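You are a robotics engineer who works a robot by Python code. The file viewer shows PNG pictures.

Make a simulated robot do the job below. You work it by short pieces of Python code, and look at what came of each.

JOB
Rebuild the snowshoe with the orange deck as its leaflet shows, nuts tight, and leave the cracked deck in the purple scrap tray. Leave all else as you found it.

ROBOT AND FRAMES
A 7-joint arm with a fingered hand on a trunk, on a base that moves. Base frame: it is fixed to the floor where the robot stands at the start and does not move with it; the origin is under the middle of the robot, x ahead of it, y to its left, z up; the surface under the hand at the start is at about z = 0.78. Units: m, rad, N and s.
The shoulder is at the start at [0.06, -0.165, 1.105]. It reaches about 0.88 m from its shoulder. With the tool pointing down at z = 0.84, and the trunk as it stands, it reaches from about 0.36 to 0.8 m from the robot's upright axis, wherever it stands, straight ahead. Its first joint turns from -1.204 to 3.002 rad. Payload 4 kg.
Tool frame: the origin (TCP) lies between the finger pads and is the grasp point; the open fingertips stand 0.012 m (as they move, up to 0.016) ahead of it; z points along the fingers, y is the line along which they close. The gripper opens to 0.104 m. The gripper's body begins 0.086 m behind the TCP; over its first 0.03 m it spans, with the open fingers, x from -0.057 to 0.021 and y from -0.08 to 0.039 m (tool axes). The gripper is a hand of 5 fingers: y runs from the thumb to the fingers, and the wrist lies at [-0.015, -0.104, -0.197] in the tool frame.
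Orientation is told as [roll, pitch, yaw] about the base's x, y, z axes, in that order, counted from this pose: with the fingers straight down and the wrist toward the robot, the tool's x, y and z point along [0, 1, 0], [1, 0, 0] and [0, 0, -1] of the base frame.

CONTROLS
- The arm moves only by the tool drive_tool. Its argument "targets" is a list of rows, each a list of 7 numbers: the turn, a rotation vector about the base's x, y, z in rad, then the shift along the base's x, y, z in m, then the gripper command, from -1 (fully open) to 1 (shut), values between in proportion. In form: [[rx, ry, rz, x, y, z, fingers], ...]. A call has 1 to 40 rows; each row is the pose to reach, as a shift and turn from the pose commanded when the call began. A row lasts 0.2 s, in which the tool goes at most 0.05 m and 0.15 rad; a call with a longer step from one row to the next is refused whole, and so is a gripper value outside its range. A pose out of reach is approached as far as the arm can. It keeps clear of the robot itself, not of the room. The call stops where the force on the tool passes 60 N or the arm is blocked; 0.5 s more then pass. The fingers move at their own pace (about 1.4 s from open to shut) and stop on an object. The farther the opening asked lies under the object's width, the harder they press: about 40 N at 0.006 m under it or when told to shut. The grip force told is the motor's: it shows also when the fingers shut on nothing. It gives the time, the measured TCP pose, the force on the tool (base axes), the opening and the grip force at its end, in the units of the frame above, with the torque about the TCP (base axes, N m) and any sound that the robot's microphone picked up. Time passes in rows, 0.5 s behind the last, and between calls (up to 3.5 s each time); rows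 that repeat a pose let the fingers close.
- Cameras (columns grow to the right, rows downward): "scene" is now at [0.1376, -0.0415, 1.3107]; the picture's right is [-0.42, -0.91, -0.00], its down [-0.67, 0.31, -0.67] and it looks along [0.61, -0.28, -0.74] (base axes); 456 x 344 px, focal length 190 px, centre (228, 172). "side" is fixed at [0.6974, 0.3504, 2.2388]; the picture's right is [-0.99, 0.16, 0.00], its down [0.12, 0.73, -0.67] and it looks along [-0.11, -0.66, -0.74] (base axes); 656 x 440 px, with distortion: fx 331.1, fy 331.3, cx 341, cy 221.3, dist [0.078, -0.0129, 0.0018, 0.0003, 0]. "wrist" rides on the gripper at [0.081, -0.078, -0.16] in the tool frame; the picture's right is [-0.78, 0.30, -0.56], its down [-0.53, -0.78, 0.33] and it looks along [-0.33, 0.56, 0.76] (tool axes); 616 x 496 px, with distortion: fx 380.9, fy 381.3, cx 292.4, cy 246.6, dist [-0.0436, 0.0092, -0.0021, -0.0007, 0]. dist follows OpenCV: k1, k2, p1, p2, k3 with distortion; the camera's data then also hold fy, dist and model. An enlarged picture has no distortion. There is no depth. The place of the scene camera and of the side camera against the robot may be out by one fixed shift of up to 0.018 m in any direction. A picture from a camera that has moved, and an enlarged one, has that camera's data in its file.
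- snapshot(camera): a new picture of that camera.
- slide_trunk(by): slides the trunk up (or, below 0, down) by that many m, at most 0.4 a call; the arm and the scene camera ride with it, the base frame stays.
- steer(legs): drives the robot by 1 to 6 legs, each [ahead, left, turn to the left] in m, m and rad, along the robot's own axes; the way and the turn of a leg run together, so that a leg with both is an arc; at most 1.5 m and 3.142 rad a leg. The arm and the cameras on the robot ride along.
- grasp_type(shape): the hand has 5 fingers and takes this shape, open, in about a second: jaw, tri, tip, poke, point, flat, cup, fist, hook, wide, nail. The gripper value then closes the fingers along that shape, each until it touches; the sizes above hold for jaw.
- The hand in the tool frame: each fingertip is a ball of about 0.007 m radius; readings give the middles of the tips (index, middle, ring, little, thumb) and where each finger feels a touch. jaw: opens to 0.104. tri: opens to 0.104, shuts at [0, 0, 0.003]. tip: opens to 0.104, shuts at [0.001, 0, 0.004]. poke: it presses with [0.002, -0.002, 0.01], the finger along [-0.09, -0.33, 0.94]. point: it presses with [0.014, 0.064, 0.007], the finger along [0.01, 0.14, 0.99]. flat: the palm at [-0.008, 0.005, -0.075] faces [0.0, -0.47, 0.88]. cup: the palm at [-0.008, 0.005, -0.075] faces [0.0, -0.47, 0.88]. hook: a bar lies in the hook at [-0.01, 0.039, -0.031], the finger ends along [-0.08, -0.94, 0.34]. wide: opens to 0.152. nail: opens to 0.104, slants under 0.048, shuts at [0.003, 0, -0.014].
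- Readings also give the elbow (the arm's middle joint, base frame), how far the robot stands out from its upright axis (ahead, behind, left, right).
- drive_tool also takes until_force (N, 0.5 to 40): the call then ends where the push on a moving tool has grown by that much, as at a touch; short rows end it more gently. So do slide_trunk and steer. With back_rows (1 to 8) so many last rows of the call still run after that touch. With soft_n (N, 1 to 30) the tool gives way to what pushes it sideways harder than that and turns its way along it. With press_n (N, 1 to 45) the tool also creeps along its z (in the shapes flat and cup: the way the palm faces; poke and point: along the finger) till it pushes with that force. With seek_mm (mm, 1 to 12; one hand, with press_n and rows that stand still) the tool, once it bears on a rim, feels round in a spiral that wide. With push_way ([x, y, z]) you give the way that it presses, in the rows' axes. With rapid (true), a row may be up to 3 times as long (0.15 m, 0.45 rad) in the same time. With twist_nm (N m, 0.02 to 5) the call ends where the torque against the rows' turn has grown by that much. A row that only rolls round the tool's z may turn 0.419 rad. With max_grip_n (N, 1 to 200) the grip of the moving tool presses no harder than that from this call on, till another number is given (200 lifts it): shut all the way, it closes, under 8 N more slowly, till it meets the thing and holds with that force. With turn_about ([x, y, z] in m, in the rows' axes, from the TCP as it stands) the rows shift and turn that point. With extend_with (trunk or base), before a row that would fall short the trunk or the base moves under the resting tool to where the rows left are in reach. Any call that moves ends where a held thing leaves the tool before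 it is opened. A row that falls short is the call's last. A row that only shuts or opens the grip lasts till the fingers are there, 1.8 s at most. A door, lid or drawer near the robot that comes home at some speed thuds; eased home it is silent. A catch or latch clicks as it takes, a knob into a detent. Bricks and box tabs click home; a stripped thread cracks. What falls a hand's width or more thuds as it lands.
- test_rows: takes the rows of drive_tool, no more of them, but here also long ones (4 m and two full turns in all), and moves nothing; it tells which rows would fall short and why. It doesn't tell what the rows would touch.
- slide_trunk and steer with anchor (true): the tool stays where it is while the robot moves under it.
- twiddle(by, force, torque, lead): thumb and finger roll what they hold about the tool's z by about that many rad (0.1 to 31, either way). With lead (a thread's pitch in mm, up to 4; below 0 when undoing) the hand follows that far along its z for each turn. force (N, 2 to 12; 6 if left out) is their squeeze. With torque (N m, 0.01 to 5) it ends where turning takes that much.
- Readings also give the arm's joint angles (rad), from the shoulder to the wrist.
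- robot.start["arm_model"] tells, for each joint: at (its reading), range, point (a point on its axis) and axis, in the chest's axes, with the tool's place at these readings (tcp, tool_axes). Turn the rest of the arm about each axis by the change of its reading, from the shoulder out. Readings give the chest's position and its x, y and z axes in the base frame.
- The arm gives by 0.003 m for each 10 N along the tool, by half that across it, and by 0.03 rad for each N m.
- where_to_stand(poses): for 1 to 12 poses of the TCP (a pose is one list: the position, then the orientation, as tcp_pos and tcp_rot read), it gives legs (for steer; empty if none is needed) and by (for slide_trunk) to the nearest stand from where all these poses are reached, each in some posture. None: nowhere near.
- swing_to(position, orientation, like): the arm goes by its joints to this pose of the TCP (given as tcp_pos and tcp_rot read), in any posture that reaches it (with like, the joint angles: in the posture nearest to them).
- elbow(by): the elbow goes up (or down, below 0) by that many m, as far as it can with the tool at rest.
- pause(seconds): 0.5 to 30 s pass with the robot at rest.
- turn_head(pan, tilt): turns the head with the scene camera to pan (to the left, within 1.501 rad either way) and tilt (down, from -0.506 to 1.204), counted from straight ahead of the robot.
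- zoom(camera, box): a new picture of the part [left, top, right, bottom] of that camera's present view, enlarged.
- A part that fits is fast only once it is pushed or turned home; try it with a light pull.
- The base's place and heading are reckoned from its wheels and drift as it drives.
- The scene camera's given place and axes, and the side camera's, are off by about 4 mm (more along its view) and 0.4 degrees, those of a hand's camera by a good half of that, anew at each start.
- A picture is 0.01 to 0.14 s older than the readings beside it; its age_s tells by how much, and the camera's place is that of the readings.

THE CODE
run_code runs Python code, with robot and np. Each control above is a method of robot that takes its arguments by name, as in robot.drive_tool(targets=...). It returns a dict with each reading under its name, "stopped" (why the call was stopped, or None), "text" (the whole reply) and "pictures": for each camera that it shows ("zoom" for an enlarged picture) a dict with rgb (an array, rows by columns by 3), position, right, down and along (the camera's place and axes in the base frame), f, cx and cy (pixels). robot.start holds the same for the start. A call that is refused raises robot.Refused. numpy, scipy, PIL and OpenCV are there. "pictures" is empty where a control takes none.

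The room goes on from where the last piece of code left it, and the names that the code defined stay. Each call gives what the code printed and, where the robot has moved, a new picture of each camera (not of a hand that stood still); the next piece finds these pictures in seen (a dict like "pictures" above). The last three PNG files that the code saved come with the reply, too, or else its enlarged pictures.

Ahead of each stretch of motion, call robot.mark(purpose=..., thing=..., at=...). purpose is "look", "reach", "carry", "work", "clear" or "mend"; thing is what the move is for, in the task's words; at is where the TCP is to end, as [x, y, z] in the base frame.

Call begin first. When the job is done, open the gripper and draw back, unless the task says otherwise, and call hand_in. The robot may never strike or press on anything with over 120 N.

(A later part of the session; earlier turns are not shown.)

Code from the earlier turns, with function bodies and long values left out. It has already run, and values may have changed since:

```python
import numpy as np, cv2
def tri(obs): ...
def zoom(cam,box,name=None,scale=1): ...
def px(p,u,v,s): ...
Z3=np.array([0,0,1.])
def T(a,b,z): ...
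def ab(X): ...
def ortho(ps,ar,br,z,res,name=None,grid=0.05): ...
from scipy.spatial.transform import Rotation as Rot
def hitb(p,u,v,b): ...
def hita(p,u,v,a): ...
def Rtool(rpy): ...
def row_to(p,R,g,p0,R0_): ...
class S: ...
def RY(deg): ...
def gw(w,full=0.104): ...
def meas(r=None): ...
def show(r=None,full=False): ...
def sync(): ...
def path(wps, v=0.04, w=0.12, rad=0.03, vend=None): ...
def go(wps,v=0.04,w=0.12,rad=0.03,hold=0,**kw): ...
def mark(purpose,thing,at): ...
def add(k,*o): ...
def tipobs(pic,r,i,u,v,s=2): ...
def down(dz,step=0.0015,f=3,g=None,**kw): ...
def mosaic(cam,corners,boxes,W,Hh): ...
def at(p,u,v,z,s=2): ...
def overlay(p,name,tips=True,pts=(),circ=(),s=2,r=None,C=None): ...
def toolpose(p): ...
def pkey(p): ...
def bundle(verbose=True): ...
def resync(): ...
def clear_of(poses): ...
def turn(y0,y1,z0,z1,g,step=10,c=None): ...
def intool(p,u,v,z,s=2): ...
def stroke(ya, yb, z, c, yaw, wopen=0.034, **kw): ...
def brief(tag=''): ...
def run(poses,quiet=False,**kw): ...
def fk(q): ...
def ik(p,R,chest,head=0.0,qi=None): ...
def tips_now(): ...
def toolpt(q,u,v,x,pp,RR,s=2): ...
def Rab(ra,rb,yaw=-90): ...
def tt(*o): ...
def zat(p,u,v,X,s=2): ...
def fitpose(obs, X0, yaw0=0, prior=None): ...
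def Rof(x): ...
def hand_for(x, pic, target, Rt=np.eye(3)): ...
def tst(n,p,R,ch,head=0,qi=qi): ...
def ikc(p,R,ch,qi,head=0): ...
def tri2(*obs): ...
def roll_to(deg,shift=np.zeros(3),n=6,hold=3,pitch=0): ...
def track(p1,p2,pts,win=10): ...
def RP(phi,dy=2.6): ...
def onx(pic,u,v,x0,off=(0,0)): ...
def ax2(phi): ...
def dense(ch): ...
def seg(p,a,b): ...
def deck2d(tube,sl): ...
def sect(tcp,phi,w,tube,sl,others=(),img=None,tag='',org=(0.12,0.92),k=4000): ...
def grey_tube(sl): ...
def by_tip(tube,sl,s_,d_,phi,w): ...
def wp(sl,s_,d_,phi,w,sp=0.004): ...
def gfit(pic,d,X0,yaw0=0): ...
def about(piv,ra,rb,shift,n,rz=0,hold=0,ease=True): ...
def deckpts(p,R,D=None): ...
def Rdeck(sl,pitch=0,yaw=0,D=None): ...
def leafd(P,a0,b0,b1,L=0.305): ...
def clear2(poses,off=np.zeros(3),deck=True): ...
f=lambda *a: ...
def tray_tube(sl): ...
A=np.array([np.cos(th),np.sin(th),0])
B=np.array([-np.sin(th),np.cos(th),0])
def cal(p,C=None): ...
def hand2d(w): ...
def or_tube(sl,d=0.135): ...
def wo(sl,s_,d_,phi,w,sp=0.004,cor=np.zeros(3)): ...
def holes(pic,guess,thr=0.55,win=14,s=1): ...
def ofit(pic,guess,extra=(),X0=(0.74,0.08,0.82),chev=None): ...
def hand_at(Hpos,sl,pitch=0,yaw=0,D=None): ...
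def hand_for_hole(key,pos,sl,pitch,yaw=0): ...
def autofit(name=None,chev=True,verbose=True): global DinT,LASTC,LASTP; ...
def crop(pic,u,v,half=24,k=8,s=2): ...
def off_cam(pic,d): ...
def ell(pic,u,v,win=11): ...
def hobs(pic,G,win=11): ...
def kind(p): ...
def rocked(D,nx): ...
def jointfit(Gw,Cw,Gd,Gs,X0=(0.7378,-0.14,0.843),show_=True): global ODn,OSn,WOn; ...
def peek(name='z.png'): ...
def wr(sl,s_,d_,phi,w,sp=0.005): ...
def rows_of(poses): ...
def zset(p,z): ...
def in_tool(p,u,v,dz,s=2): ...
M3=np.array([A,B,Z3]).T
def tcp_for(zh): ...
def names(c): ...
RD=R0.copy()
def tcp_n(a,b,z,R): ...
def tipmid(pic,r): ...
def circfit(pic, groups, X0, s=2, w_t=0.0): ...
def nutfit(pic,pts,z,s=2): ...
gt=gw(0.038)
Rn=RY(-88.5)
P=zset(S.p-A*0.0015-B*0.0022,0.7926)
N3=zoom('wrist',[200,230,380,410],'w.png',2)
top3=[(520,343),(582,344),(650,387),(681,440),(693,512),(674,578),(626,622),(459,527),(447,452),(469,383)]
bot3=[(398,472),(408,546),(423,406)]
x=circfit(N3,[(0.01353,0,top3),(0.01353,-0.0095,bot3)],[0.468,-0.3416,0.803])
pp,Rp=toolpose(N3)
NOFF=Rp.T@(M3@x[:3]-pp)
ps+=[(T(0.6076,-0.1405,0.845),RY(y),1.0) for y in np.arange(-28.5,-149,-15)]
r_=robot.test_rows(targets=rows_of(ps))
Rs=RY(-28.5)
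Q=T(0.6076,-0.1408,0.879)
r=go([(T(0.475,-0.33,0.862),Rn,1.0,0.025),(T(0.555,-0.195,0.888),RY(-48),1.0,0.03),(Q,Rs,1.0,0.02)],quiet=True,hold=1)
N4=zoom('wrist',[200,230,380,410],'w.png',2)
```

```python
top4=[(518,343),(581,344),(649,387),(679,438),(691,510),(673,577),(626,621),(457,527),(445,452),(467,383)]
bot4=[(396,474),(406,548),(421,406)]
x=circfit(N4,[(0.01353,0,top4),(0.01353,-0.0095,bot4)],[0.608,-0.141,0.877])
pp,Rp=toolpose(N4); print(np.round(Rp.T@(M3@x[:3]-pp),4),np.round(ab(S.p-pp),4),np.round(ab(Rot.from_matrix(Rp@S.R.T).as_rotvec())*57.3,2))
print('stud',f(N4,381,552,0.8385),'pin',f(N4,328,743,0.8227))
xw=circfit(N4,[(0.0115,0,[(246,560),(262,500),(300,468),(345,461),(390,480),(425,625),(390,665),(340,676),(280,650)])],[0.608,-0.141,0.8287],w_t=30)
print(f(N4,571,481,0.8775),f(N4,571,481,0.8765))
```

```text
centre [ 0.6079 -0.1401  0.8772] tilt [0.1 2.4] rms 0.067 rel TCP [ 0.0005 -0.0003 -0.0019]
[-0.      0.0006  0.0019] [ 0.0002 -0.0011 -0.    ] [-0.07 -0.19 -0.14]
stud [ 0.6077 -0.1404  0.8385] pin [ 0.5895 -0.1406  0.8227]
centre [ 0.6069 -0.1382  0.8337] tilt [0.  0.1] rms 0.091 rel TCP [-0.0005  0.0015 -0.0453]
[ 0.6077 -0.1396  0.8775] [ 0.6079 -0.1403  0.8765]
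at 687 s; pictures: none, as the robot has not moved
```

```python
Q=S.p-A*0.0001-B*0.0002; NC=Q.copy()
r=run([(zset(Q,z),Rs,1.0) for z in (0.874,0.865,0.857,0.853)],quiet=True); brief()
r=run([(zset(Q,z),Rs,1.0) for z in np.arange(0.852,0.8425,-0.001)],quiet=True,until_force=3); brief(); print(ab(S.p))
N5=zoom('wrist',[200,230,380,410],'w.png',2)
```

```text
688.0 None [ 0.6091 -0.1417  0.8513] F [-0.1 -0.6 -0.6] Mz -0.01 w 0.0188 g 6.2 [[0.0011, 0.0125, 0.0036], None, None, None, [0.0001, -0.0134, 0.0031]] 
 690.8 stopped in row 10: the force on the tool changed by as much as was asked; the commanded pose now lies on the row's line, as far along as the tool got [ 0.6092 -0.1415  0.8439] F [-1.1 -1.7  0.8] Mz 0.0 w 0.0181 g 5.9 [[-0.0002, 0.0119, 0.003], None, None, None, [-0.0006, -0.0125, 0.0028]] 
[ 0.6075 -0.141   0.8439]
at 691 s; pictures: scene, wrist, side, w.png
```

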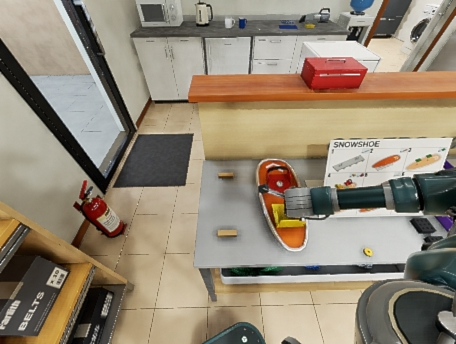

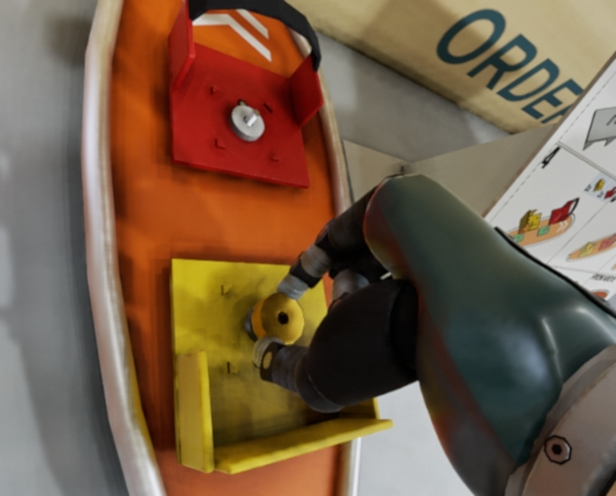

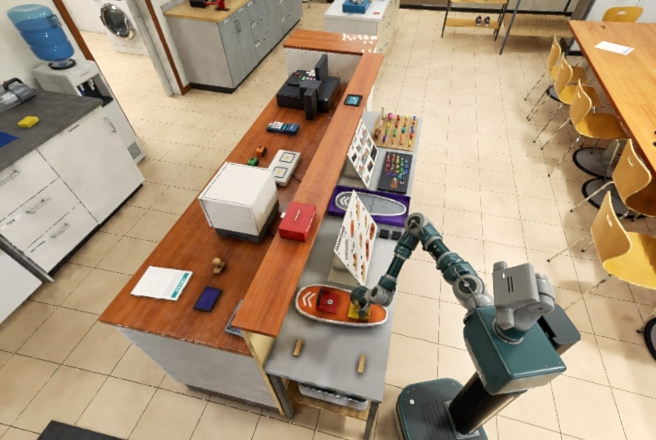

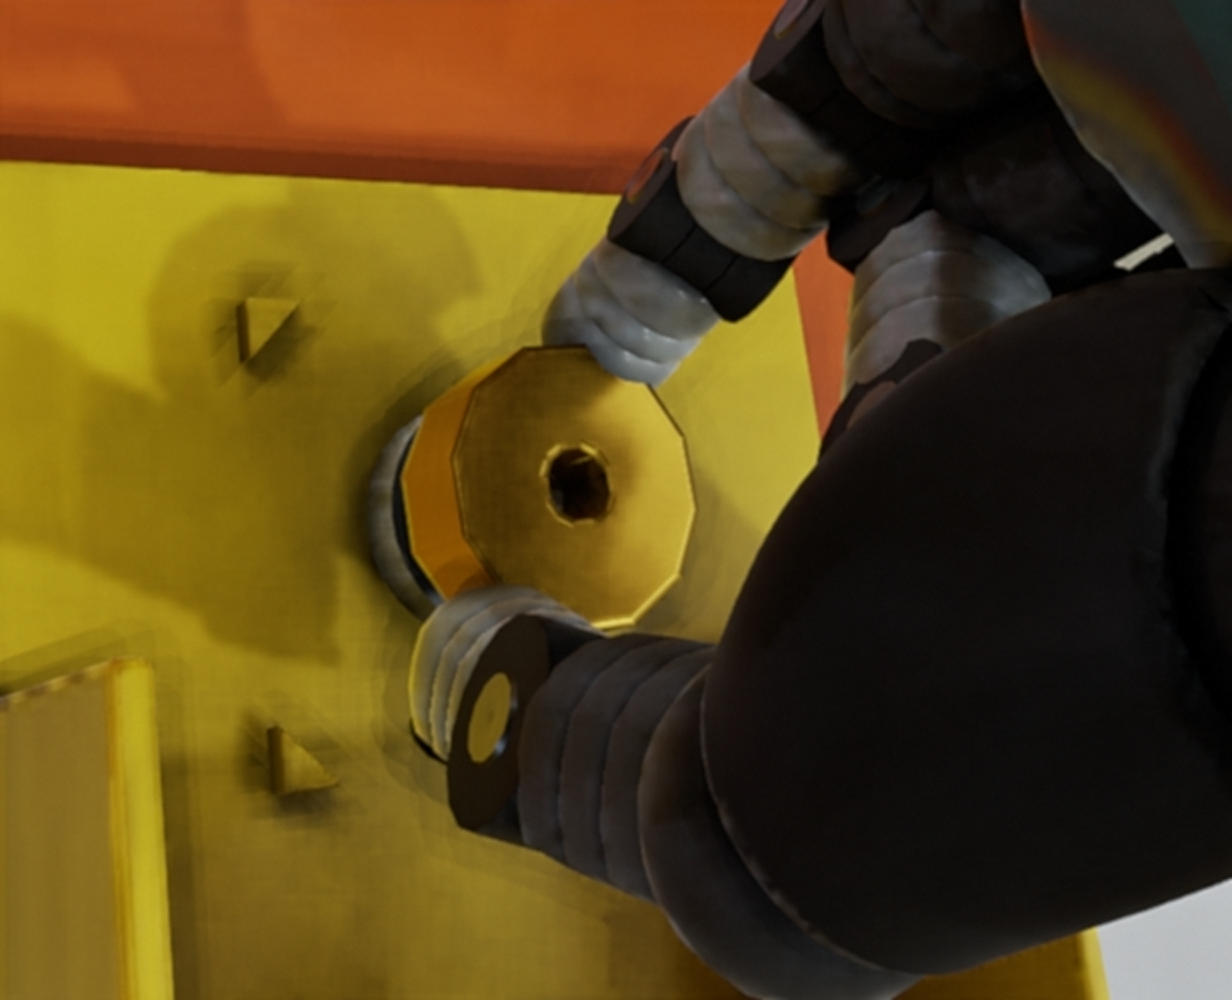

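```python
NC=(0.6073,-0.1413)
mark('work','brass nut',T(NC[0],NC[1],0.843))
ps=[(T(NC[0],NC[1],0.8434),Rs,1.0)]+turn(-28.5,-148.5,0.8432,0.8428,1.0,step=10,c=NC)
r=run(ps,quiet=True,twist_nm=0.15); brief(); show()
N6=zoom('wrist',[200,230,380,410],'w.png',2)
```

```text
693.7 None [ 0.6087 -0.1409  0.8436] F [-0.2  0.7  3. ] Mz 0.03 w 0.019 g 6.3 [[-0.0002, 0.0117, 0.004], None, None, None, [0.0, -0.0123, 0.0017]] 
t 693.7 stop None | abz [ 0.6087 -0.1409  0.8436] rot(a,b,z) [ -0.36   0.34 -58.66] cmd [ 0.6073 -0.1413  0.8428] | F [-0.2  0.7  3. ] M [0.04 0.06 0.03] w 0.019 grip 6.3
    touch: [[-0.0002, 0.0117, 0.004], -, -, -, [0.0, -0.0123, 0.0017]]
    joints allow a turn about the tool's z of: [2.618, -3.142]
at 694 s; pictures: scene, wrist, side, w.png
```

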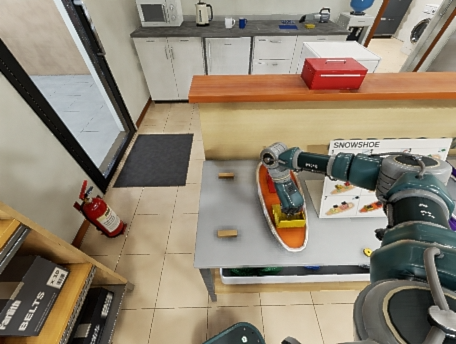

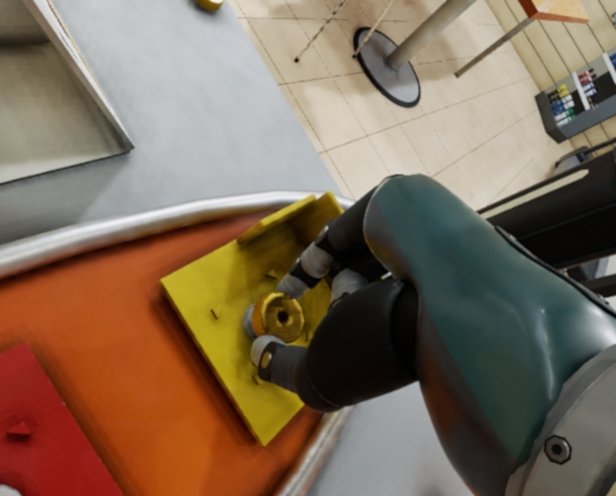

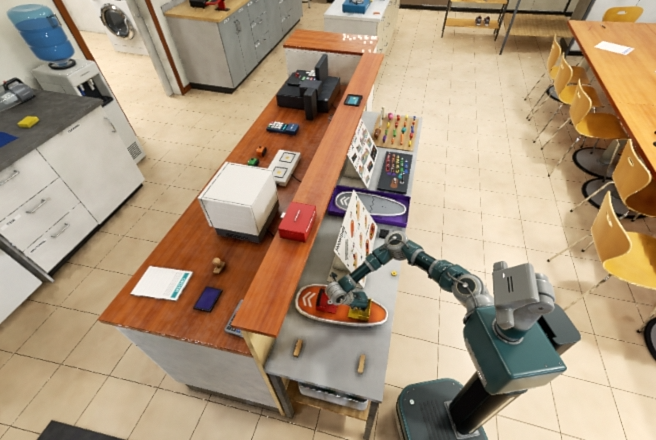

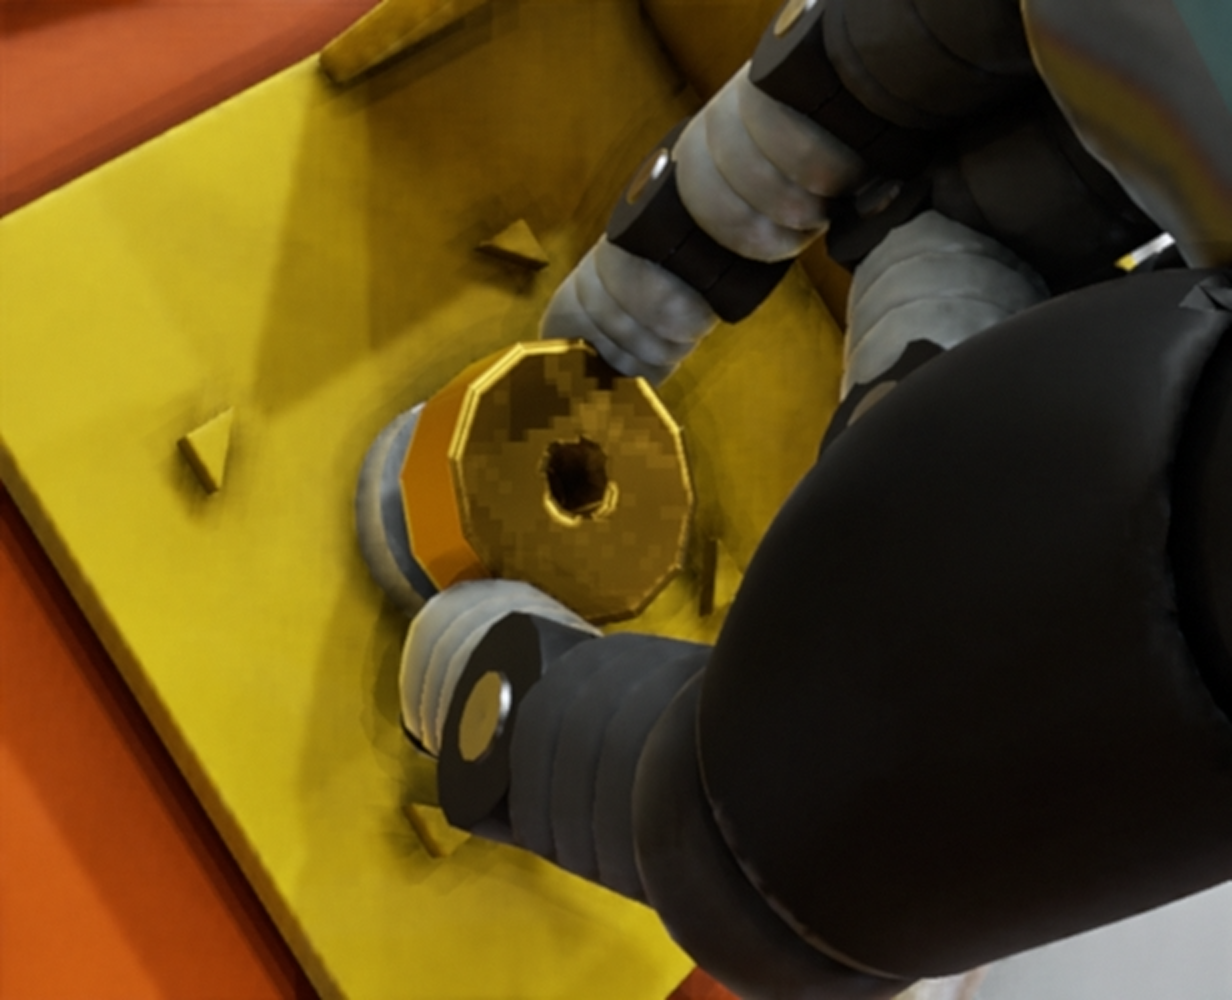

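```python
def ease(n):
    k=np.ones(n); k[0]=k[-1]=0.5; return np.cumsum(k)/k.sum()
def tstroke(ya,yb,z,c,grip=7,tw=0.12,wopen=0.037,step=17,stepb=20,lead=0.001,frac=1.0):
    # open, swing back to ya, shut, turn to yb
    go_=gw(wopen); y0=np.degrees(Rot.from_matrix(S.R@RD.T).as_rotvec()[2])-90
    p=T(c[0],c[1],z); p0=S.p.copy()
    n=int(np.ceil(abs(ya-y0)/stepb))+1
    ps=[(p0,S.R,go_)]+[(p0,RY(y0+(ya-y0)*t),go_) for t in ease(max(n,2))]+[(p,RY(ya),go_),(p,RY(ya),1.0)]
    r=run(ps,quiet=True,max_grip_n=grip)
    if r['stopped']: brief('back'); return r
    n=int(np.ceil(abs(yb-ya)/step))+1
    ps=[(p-Z3*lead*abs(yb-ya)/360*t,RY(ya+(yb-ya)*t),1.0) for t in ease(n)]
    r=run(ps,quiet=True,twist_nm=tw); brief('%.0f'%(np.degrees(Rot.from_matrix(S.R@RD.T).as_rotvec()[2])-90)); return r
tot=120; z=0.8428
for i in range(3):
    r=tstroke(-28.5,-148.5,z,NC); z-=0.00033
    if r['stopped']: break
    tot+=120
print(tot)
N7=zoom('wrist',[200,230,380,410],'w.png',2)
```

```text
-148 700.7 None [ 0.6083 -0.1419  0.8416] F [-0.3 -0.1 -0.6] Mz 0.04 w 0.0208 g 3.3 [[-0.0007, 0.0118, 0.0043], None, None, None, [0.0014, -0.0141, 0.0026]] 
-148 707.0 None [ 0.6084 -0.1418  0.8419] F [ 0.1  0.4 -0.6] Mz 0.02 w 0.0205 g 7.0 [[0.0001, 0.0129, 0.0043], None, None, None, [-0.0016, -0.013, 0.0029]] 
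-148 713.7 None [ 0.6076 -0.1417  0.8414] F [-1.5 -1.5  0.4] Mz 0.01 w 0.0221 g 7.2 [[0.0003, 0.0127, 0.0047], None, None, None, [0.0013, -0.0127, 0.0018]] 
480
at 714 s; pictures: scene, wrist, side, w.png
```

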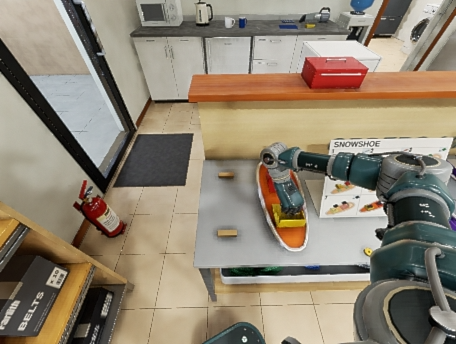

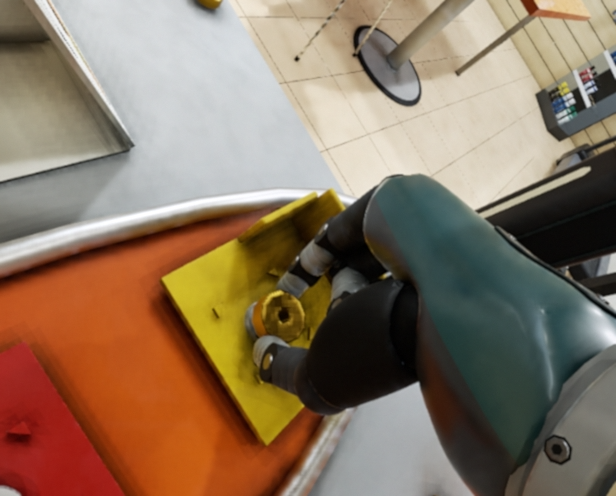

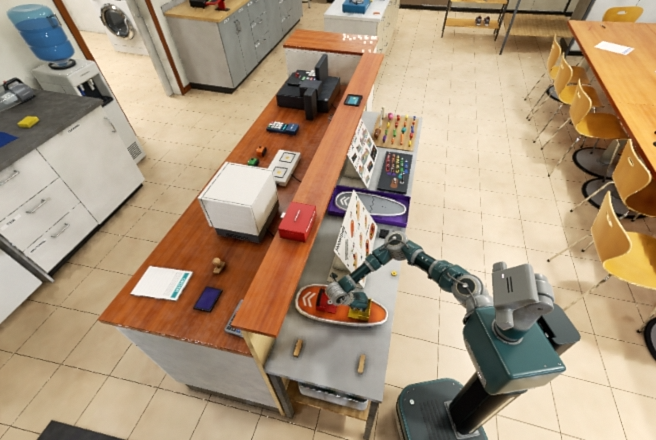

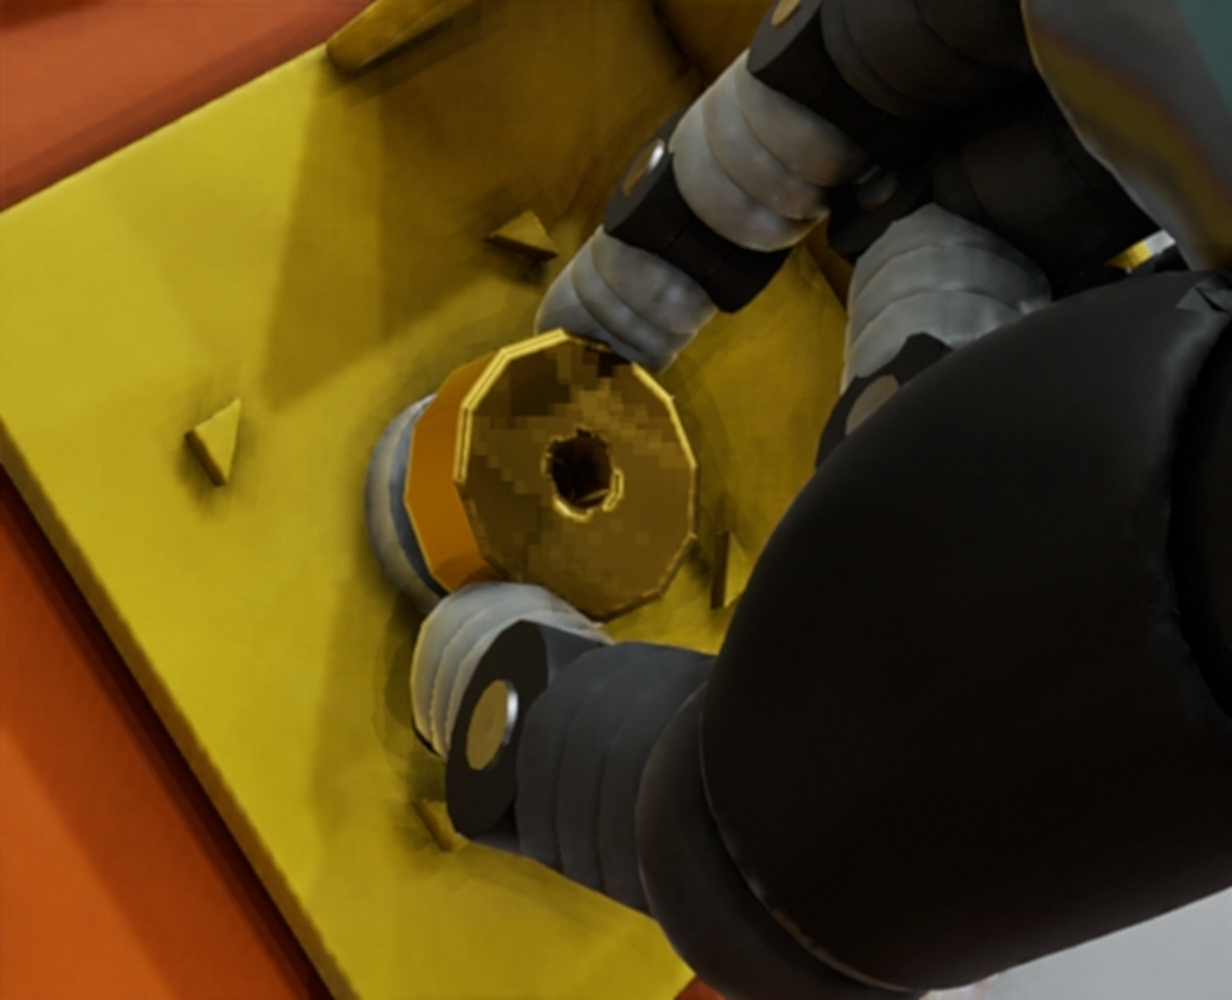

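```python
for i in range(6):
    r=tstroke(-28.5,-148.5,z,NC,grip=8); z-=0.00033
    if r['stopped']: break
    tot+=120
print(tot)
N8=zoom('wrist',[200,230,380,410],'w.png',2)
```

```text
-148 720.7 None [ 0.6076 -0.1415  0.8413] F [ 0.9 -0.4  0.6] Mz 0.0 w 0.0237 g 7.9 [[0.0011, 0.0131, 0.0047], None, None, None, [-0.001, -0.0134, 0.002]] 
-148 727.6 None [ 0.6073 -0.1409  0.8414] F [-0.4  0.2  1.5] Mz 0.02 w 0.0191 g 8.1 [[0.0005, 0.0119, 0.0036], None, None, None, [0.0014, -0.0124, 0.0034]] 
-148 733.9 None [ 0.6091 -0.1409  0.8401] F [0.5 0.3 0.6] Mz -0.03 w 0.024 g 8.1 [[0.0019, 0.0129, 0.0029], None, None, None, [-0.0014, -0.0131, 0.0032]] 
-148 740.6 None [ 0.6085 -0.14    0.8399] F [-1.1  1.7 -0.4] Mz 0.01 w 0.0221 g 8.2 [[0.0, 0.0133, 0.0046], None, None, None, [0.0007, -0.0121, 0.0029]] 
-148 747.0 None [ 0.6076 -0.1416  0.8395] F [ 0.9 -0.8  1.6] Mz 0.01 w 0.0225 g 4.9 [[-0.0013, 0.013, 0.0043], None, None, None, [0.0022, -0.0132, 0.0032]] 
-148 753.7 None [ 0.6078 -0.1403  0.841 ] F [ 0.4 -2.3 -0.2] Mz 0.02 w 0.0224 g 4.1 [[0.0, 0.0122, 0.0037], None, None, None, [0.0004, -0.0133, 0.0011]] 
1200
at 754 s; pictures: scene, wrist, side, w.png
```

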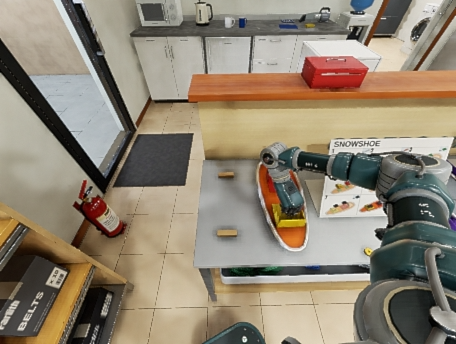

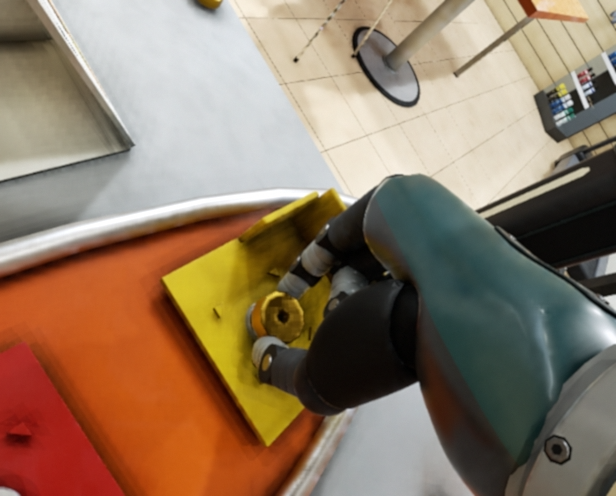

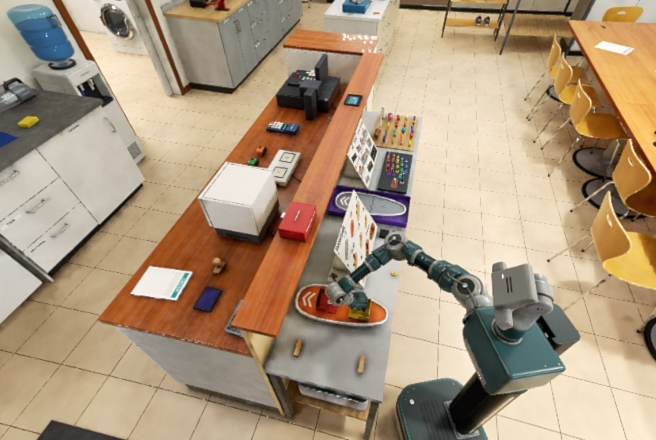

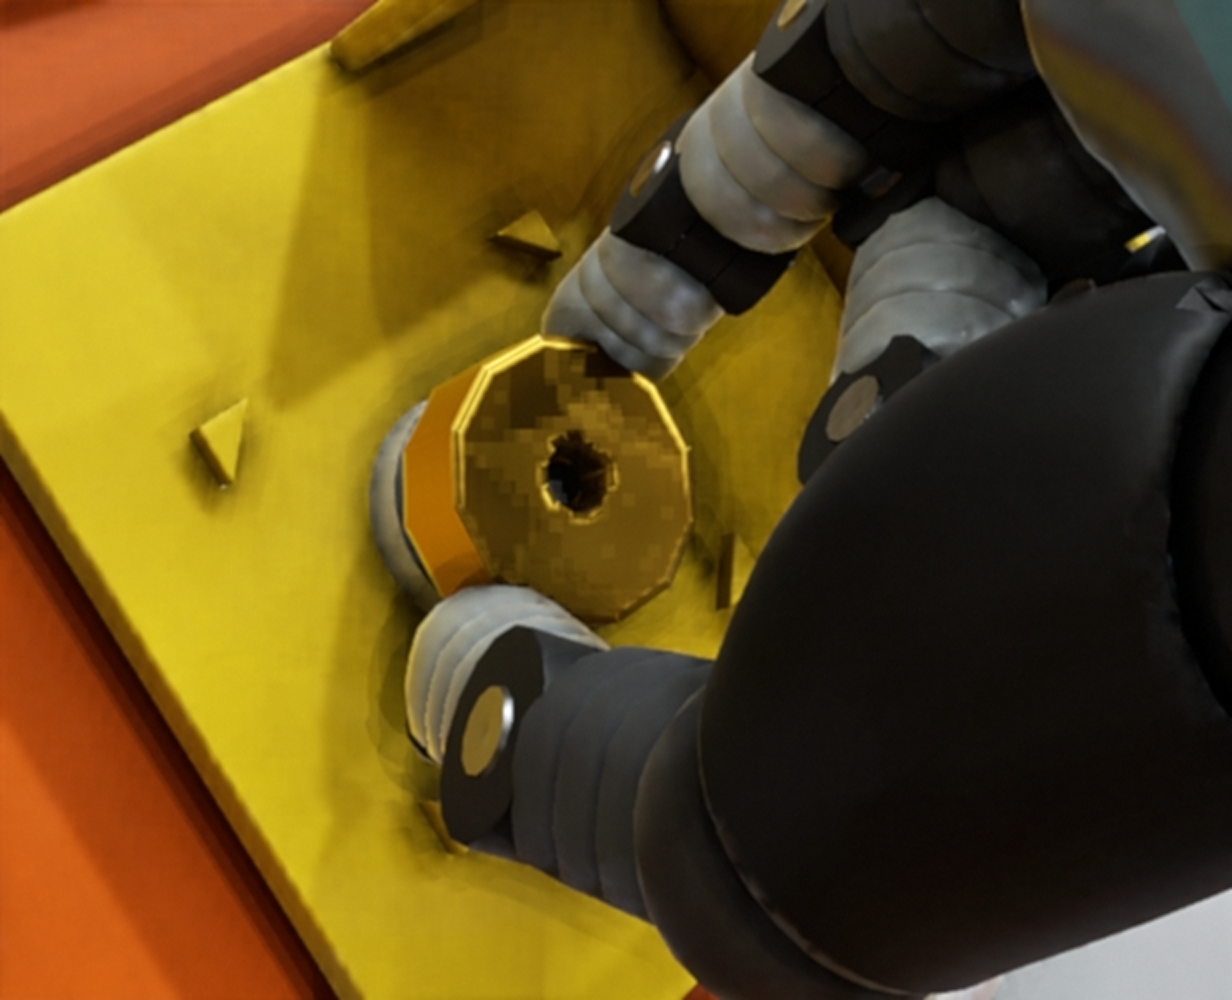

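```python
z=0.8396
for i in range(4):
    r=tstroke(-28.5,-148.5,z,NC,grip=14,step=13,lead=0.0005); z=max(z-0.0003,0.839)
    if r['stopped']: break
    tot+=120
    if r['moment'][2]>0.1: break
print(tot); show()
N9=zoom('wrist',[200,230,380,410],'w.png',2)
```

```text
-148 760.9 None [ 0.6094 -0.1399  0.8392] F [-0.3 -1.4 -0.4] Mz 0.06 w 0.0219 g 6.7 [[-0.0011, 0.0131, 0.004], None, None, None, [0.0016, -0.0126, 0.0028]] 
-148 767.8 None [ 0.6092 -0.1414  0.8384] F [-1.3  0.2  0.1] Mz 0.04 w 0.0213 g 14.3 [[0.0012, 0.0132, 0.0037], None, None, None, [-0.0007, -0.0135, 0.0031]] 
-143 775.1 stopped in row 11: the torque grew by the amount asked; the commanded pose is now the measured one [ 0.6089 -0.1412  0.838 ] F [-0.3 -1.  -0.3] Mz 0.11 w 0.0189 g 13.9 [[0.0005, 0.0132, 0.0037], None, None, None, [0.0016, -0.0129, 0.0032]] 
1440
t 775.1 stop stopped in row 11: the torque grew by the amount asked; the commanded pose is now the measured one | abz [ 0.6089 -0.1412  0.838 ] rot(a,b,z) [-3.000e-02  3.500e-01 -5.328e+01] cmd [ 0.6073 -0.1413  0.8388] | F [-0.3 -1.  -0.3] M [-0.01  0.03  0.11] w 0.0189 grip 13.9
    touch: [[0.0005, 0.0132, 0.0037], -, -, -, [0.0016, -0.0129, 0.0032]]
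    joints allow a turn about the tool's z of: [2.793, -2.967]
    stopped in row 11: the torque grew by the amount asked; the commanded pose is now the measured one
at 775 s; pictures: scene, wrist, side, w.png
```

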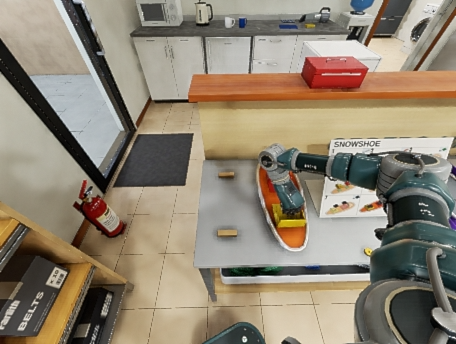

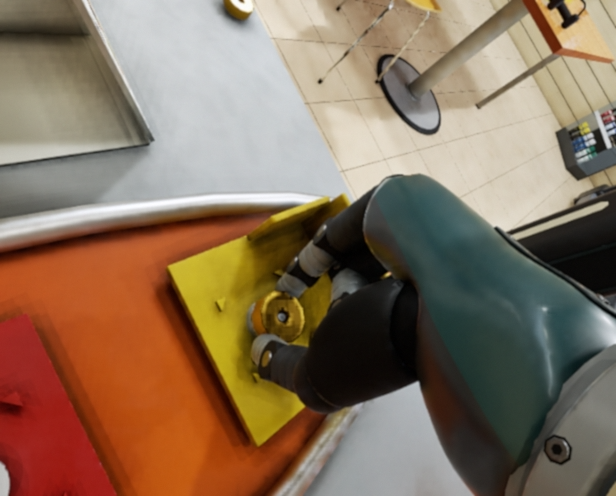

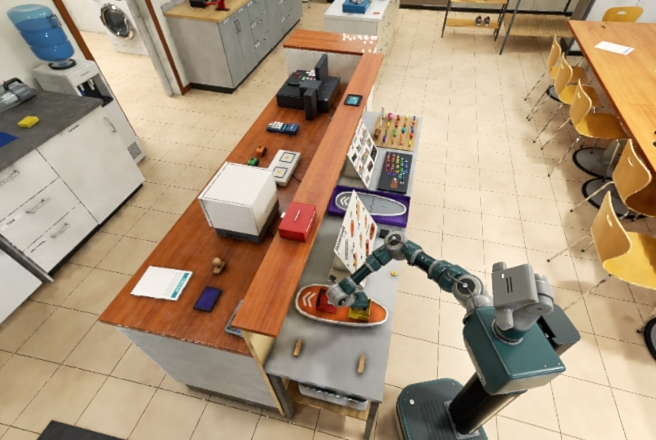

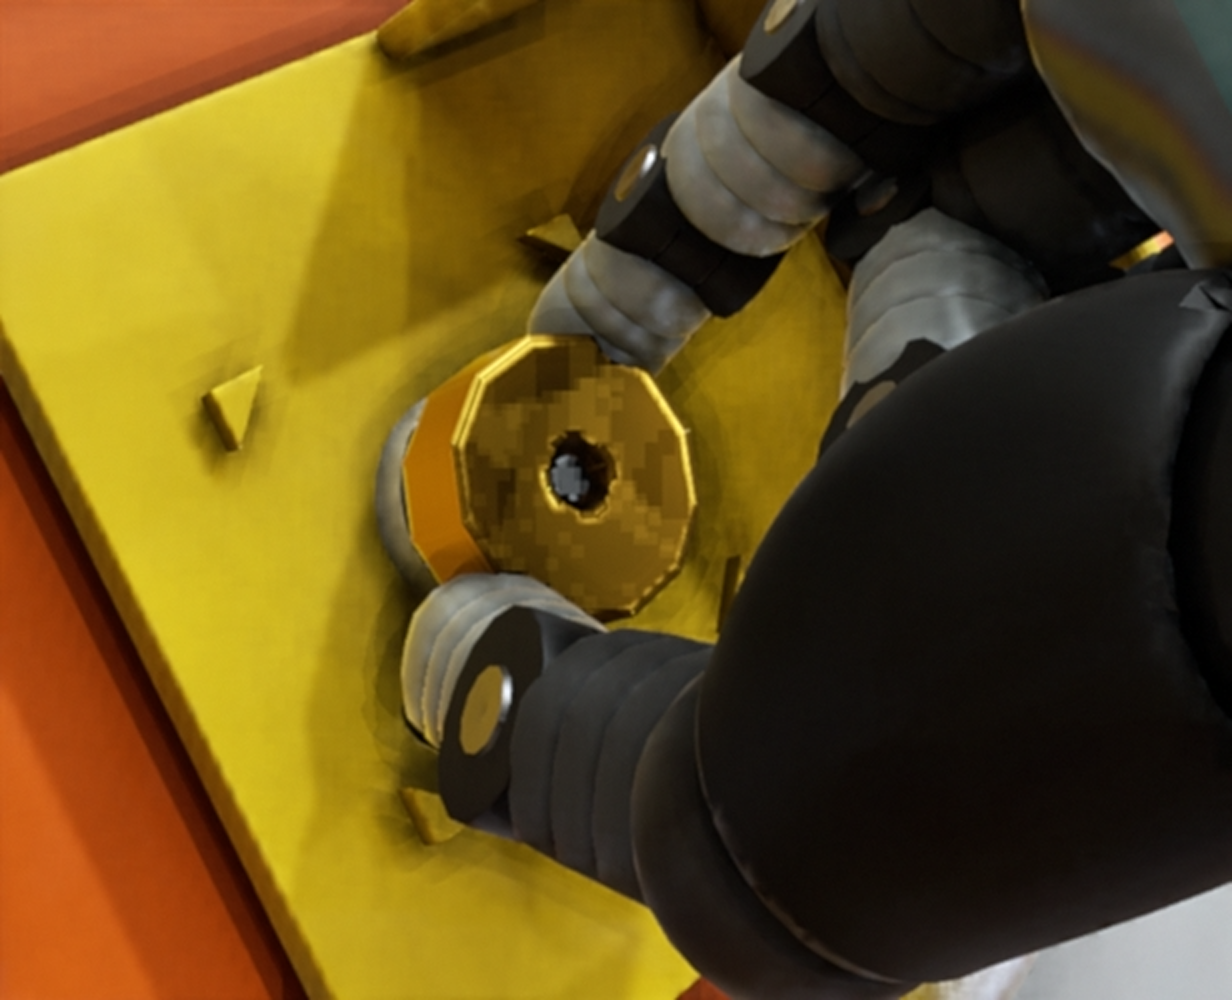

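```python
def yaw_now(): return np.degrees(Rot.from_matrix(S.R@RD.T).as_rotvec()[2])-90
def creep(d,n,grip,tw,hold=2):
    p=S.p.copy(); R_=S.R.copy()
    ps=[(p,Rot.from_rotvec([0,0,np.radians(d*(i+1)/n)]).as_matrix()@R_,1.0) for i in range(n)]; ps+=[ps[-1]]*hold
    r=run(ps,quiet=True,twist_nm=tw,max_grip_n=grip); brief('%.0f'%yaw_now()); return r
r=creep(-14,5,20,0.25)
N10=zoom('wrist',[200,230,380,410],'w.png',2)
```

```text
-157 776.6 None [ 0.6087 -0.141   0.8378] F [ 1.6 -2.2 -0.5] Mz 0.21 w 0.0182 g 20.0 [[-0.0006, 0.0128, 0.0034], None, None, None, [0.0026, -0.0129, 0.002]]
at 777 s; pictures: scene, wrist, side, w.png
```

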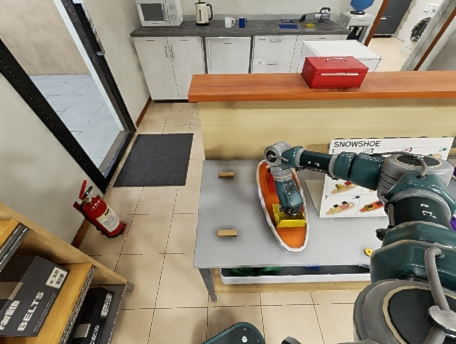

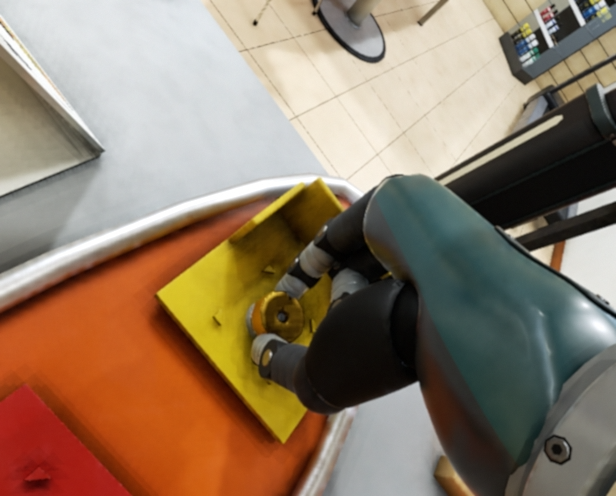

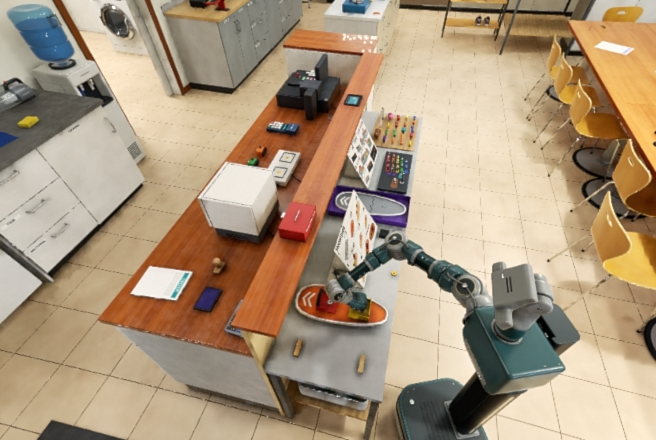

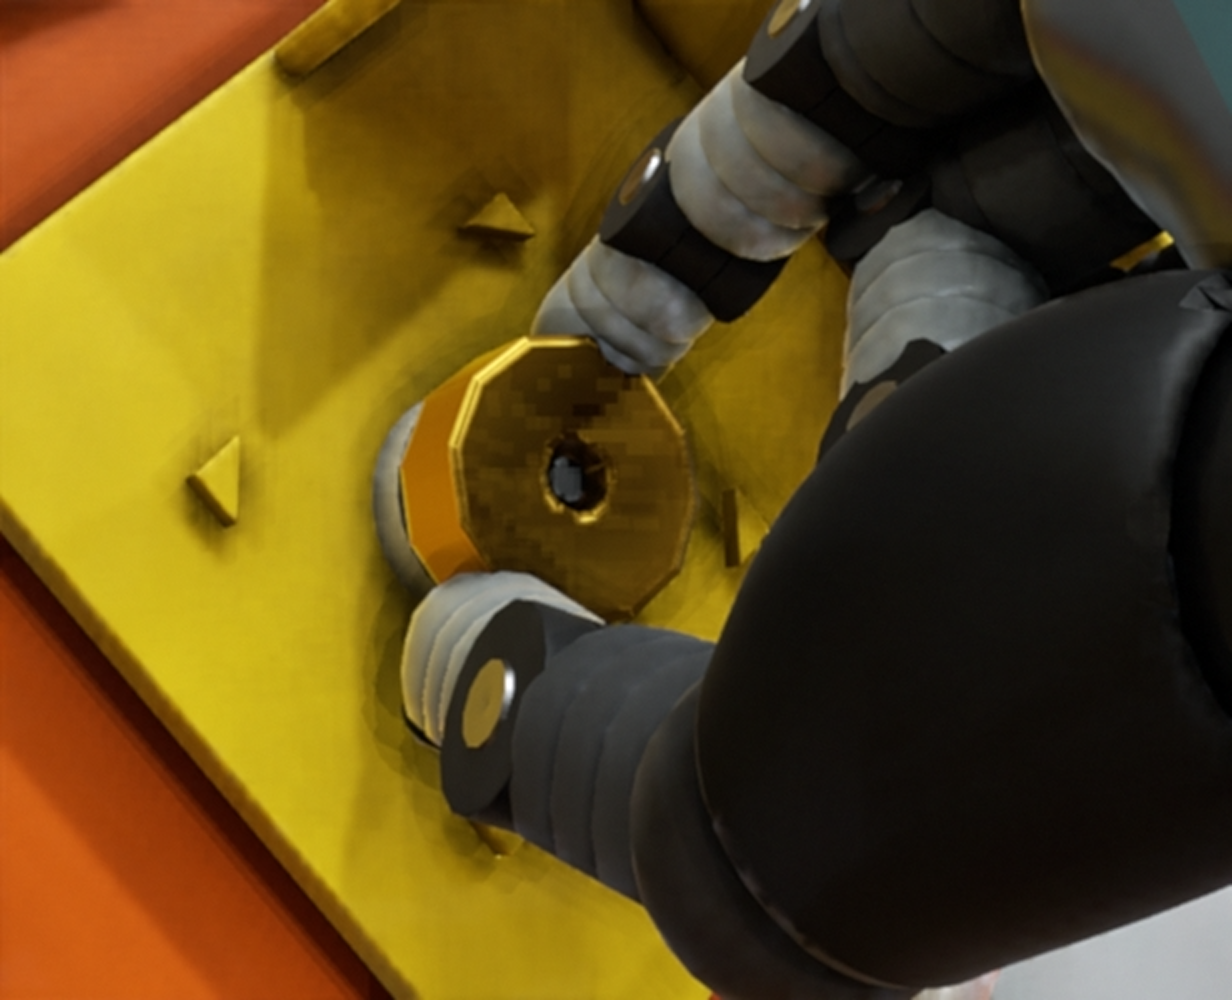

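```python
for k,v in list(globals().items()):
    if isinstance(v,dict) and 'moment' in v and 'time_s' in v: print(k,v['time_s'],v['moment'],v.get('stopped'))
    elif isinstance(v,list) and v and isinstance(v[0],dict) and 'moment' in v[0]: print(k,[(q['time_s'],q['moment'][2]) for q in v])
print(S.r['text'])
print(clear2([(S.p,RY(y),1) for y in (-160,-165,-170,-175,-180)],deck=False))
```

```text
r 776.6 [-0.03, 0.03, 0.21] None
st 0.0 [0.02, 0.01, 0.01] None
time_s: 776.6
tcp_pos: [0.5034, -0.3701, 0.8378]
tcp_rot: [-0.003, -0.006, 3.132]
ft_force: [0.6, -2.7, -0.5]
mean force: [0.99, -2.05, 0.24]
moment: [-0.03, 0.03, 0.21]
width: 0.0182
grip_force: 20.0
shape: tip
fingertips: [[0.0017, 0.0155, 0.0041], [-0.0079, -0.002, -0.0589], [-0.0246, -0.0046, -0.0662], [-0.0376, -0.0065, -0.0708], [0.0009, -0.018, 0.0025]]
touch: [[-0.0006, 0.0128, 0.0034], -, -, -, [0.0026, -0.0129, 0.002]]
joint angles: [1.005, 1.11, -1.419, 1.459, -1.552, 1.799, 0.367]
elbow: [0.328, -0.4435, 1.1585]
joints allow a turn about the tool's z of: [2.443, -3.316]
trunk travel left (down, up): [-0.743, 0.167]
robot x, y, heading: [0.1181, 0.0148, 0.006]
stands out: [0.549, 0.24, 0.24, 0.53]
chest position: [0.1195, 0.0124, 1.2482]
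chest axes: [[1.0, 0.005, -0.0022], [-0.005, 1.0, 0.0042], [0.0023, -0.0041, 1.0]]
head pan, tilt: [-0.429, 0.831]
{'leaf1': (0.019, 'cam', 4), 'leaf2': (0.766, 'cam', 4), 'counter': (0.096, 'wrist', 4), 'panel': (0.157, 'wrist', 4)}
at 777 s; pictures: none, as the robot has not moved
```

```python
r=creep(-14,5,22,0.25)
N11=zoom('wrist',[200,230,380,410],'w.png',2)
```

```text
-171 778.1 None [ 0.6077 -0.1423  0.8385] F [-0.6 -2.1 -0.1] Mz 0.27 w 0.0177 g 21.9 [[-0.0012, 0.0124, 0.0042], None, None, None, [0.0001, -0.0147, 0.0026]]
at 778 s; pictures: scene, wrist, side, w.png
```

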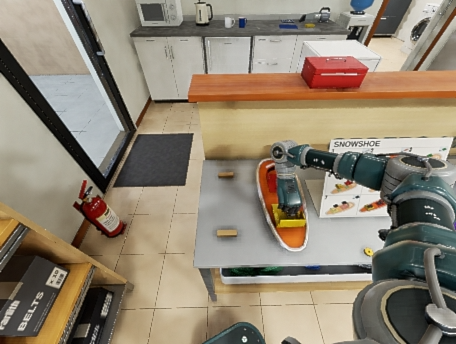

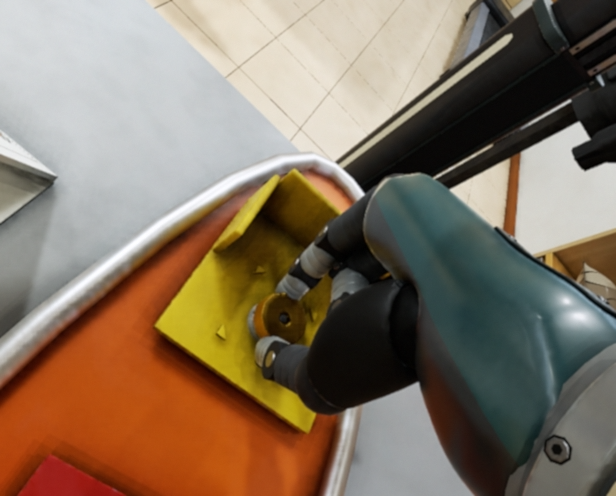

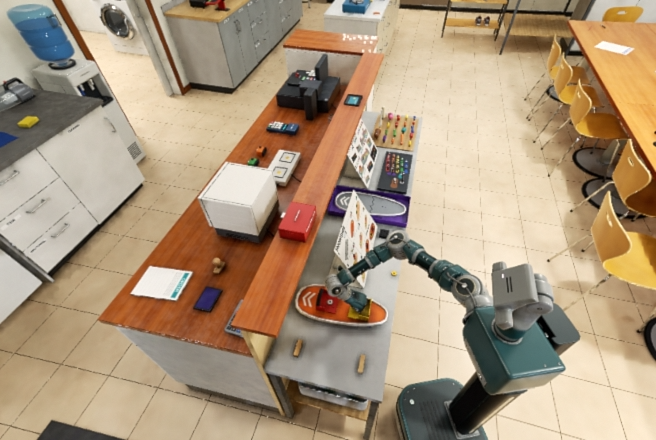

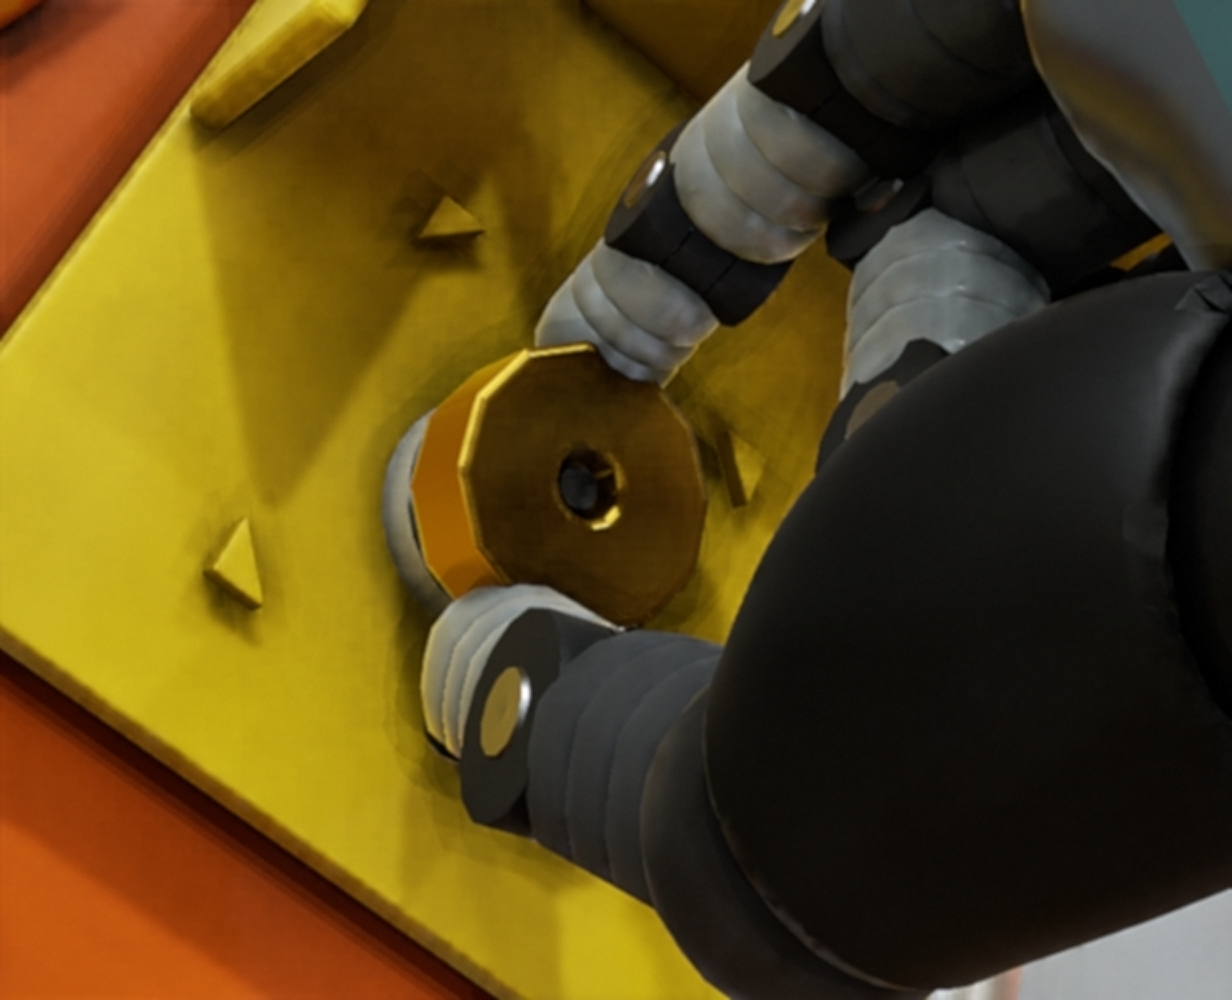

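```python
sol,ph=nutfit(N11,[(525,349),(592,343),(475,396),(458,466),(472,544),(693,432),(707,504),(693,571),(643,627)],0.838)
print(np.round(ab(S.p),4),np.round(ab(toolpose(N11)[0]),4))
fl=(ph+30)%30-15   # flat normal; closing axis direction = yaw
ya=fl-120; print(ya)
c=ab(S.p)[:2]; zc=ab(S.p)[2]
go_=gw(0.037); y0=yaw_now(); p=S.p.copy()
ps=[(p,S.R,go_)]+[(p,RY(y0+(ya-y0)*t),go_) for t in ease(4)]+[(p,RY(ya),go_),(p,RY(ya),1.0)]
r=run(ps,quiet=True,max_grip_n=24); brief()
N12=zoom('wrist',[200,230,380,410],'w0.png',2)
r=creep(-30,10,24,0.40)
N13=zoom('wrist',[200,230,380,410],'w.png',2)
```

```text
centre [ 0.6067 -0.139 ] R 0.01374 corner phase -0.8 flat normals at 14.2 +30k
[ 0.6073 -0.1413  0.8388] [ 0.6072 -0.14    0.8387]
-105.82237826504924
 782.2 None [ 0.6075 -0.1413  0.8387] F [-0.8  0.9  0.4] Mz -0.1 w 0.0197 g 23.7 [[0.0005, 0.012, 0.0039], None, None, None, [-0.0004, -0.0138, 0.0023]] 
-136 786.0 None [ 0.6079 -0.141   0.8387] F [-1.9 -1.1  0.2] Mz 0.31 w 0.0172 g 23.9 [[-0.0009, 0.0124, 0.0032], None, None, None, [0.0003, -0.013, 0.0022]]
at 786 s; pictures: scene, wrist, side, w0.png, w.png
```

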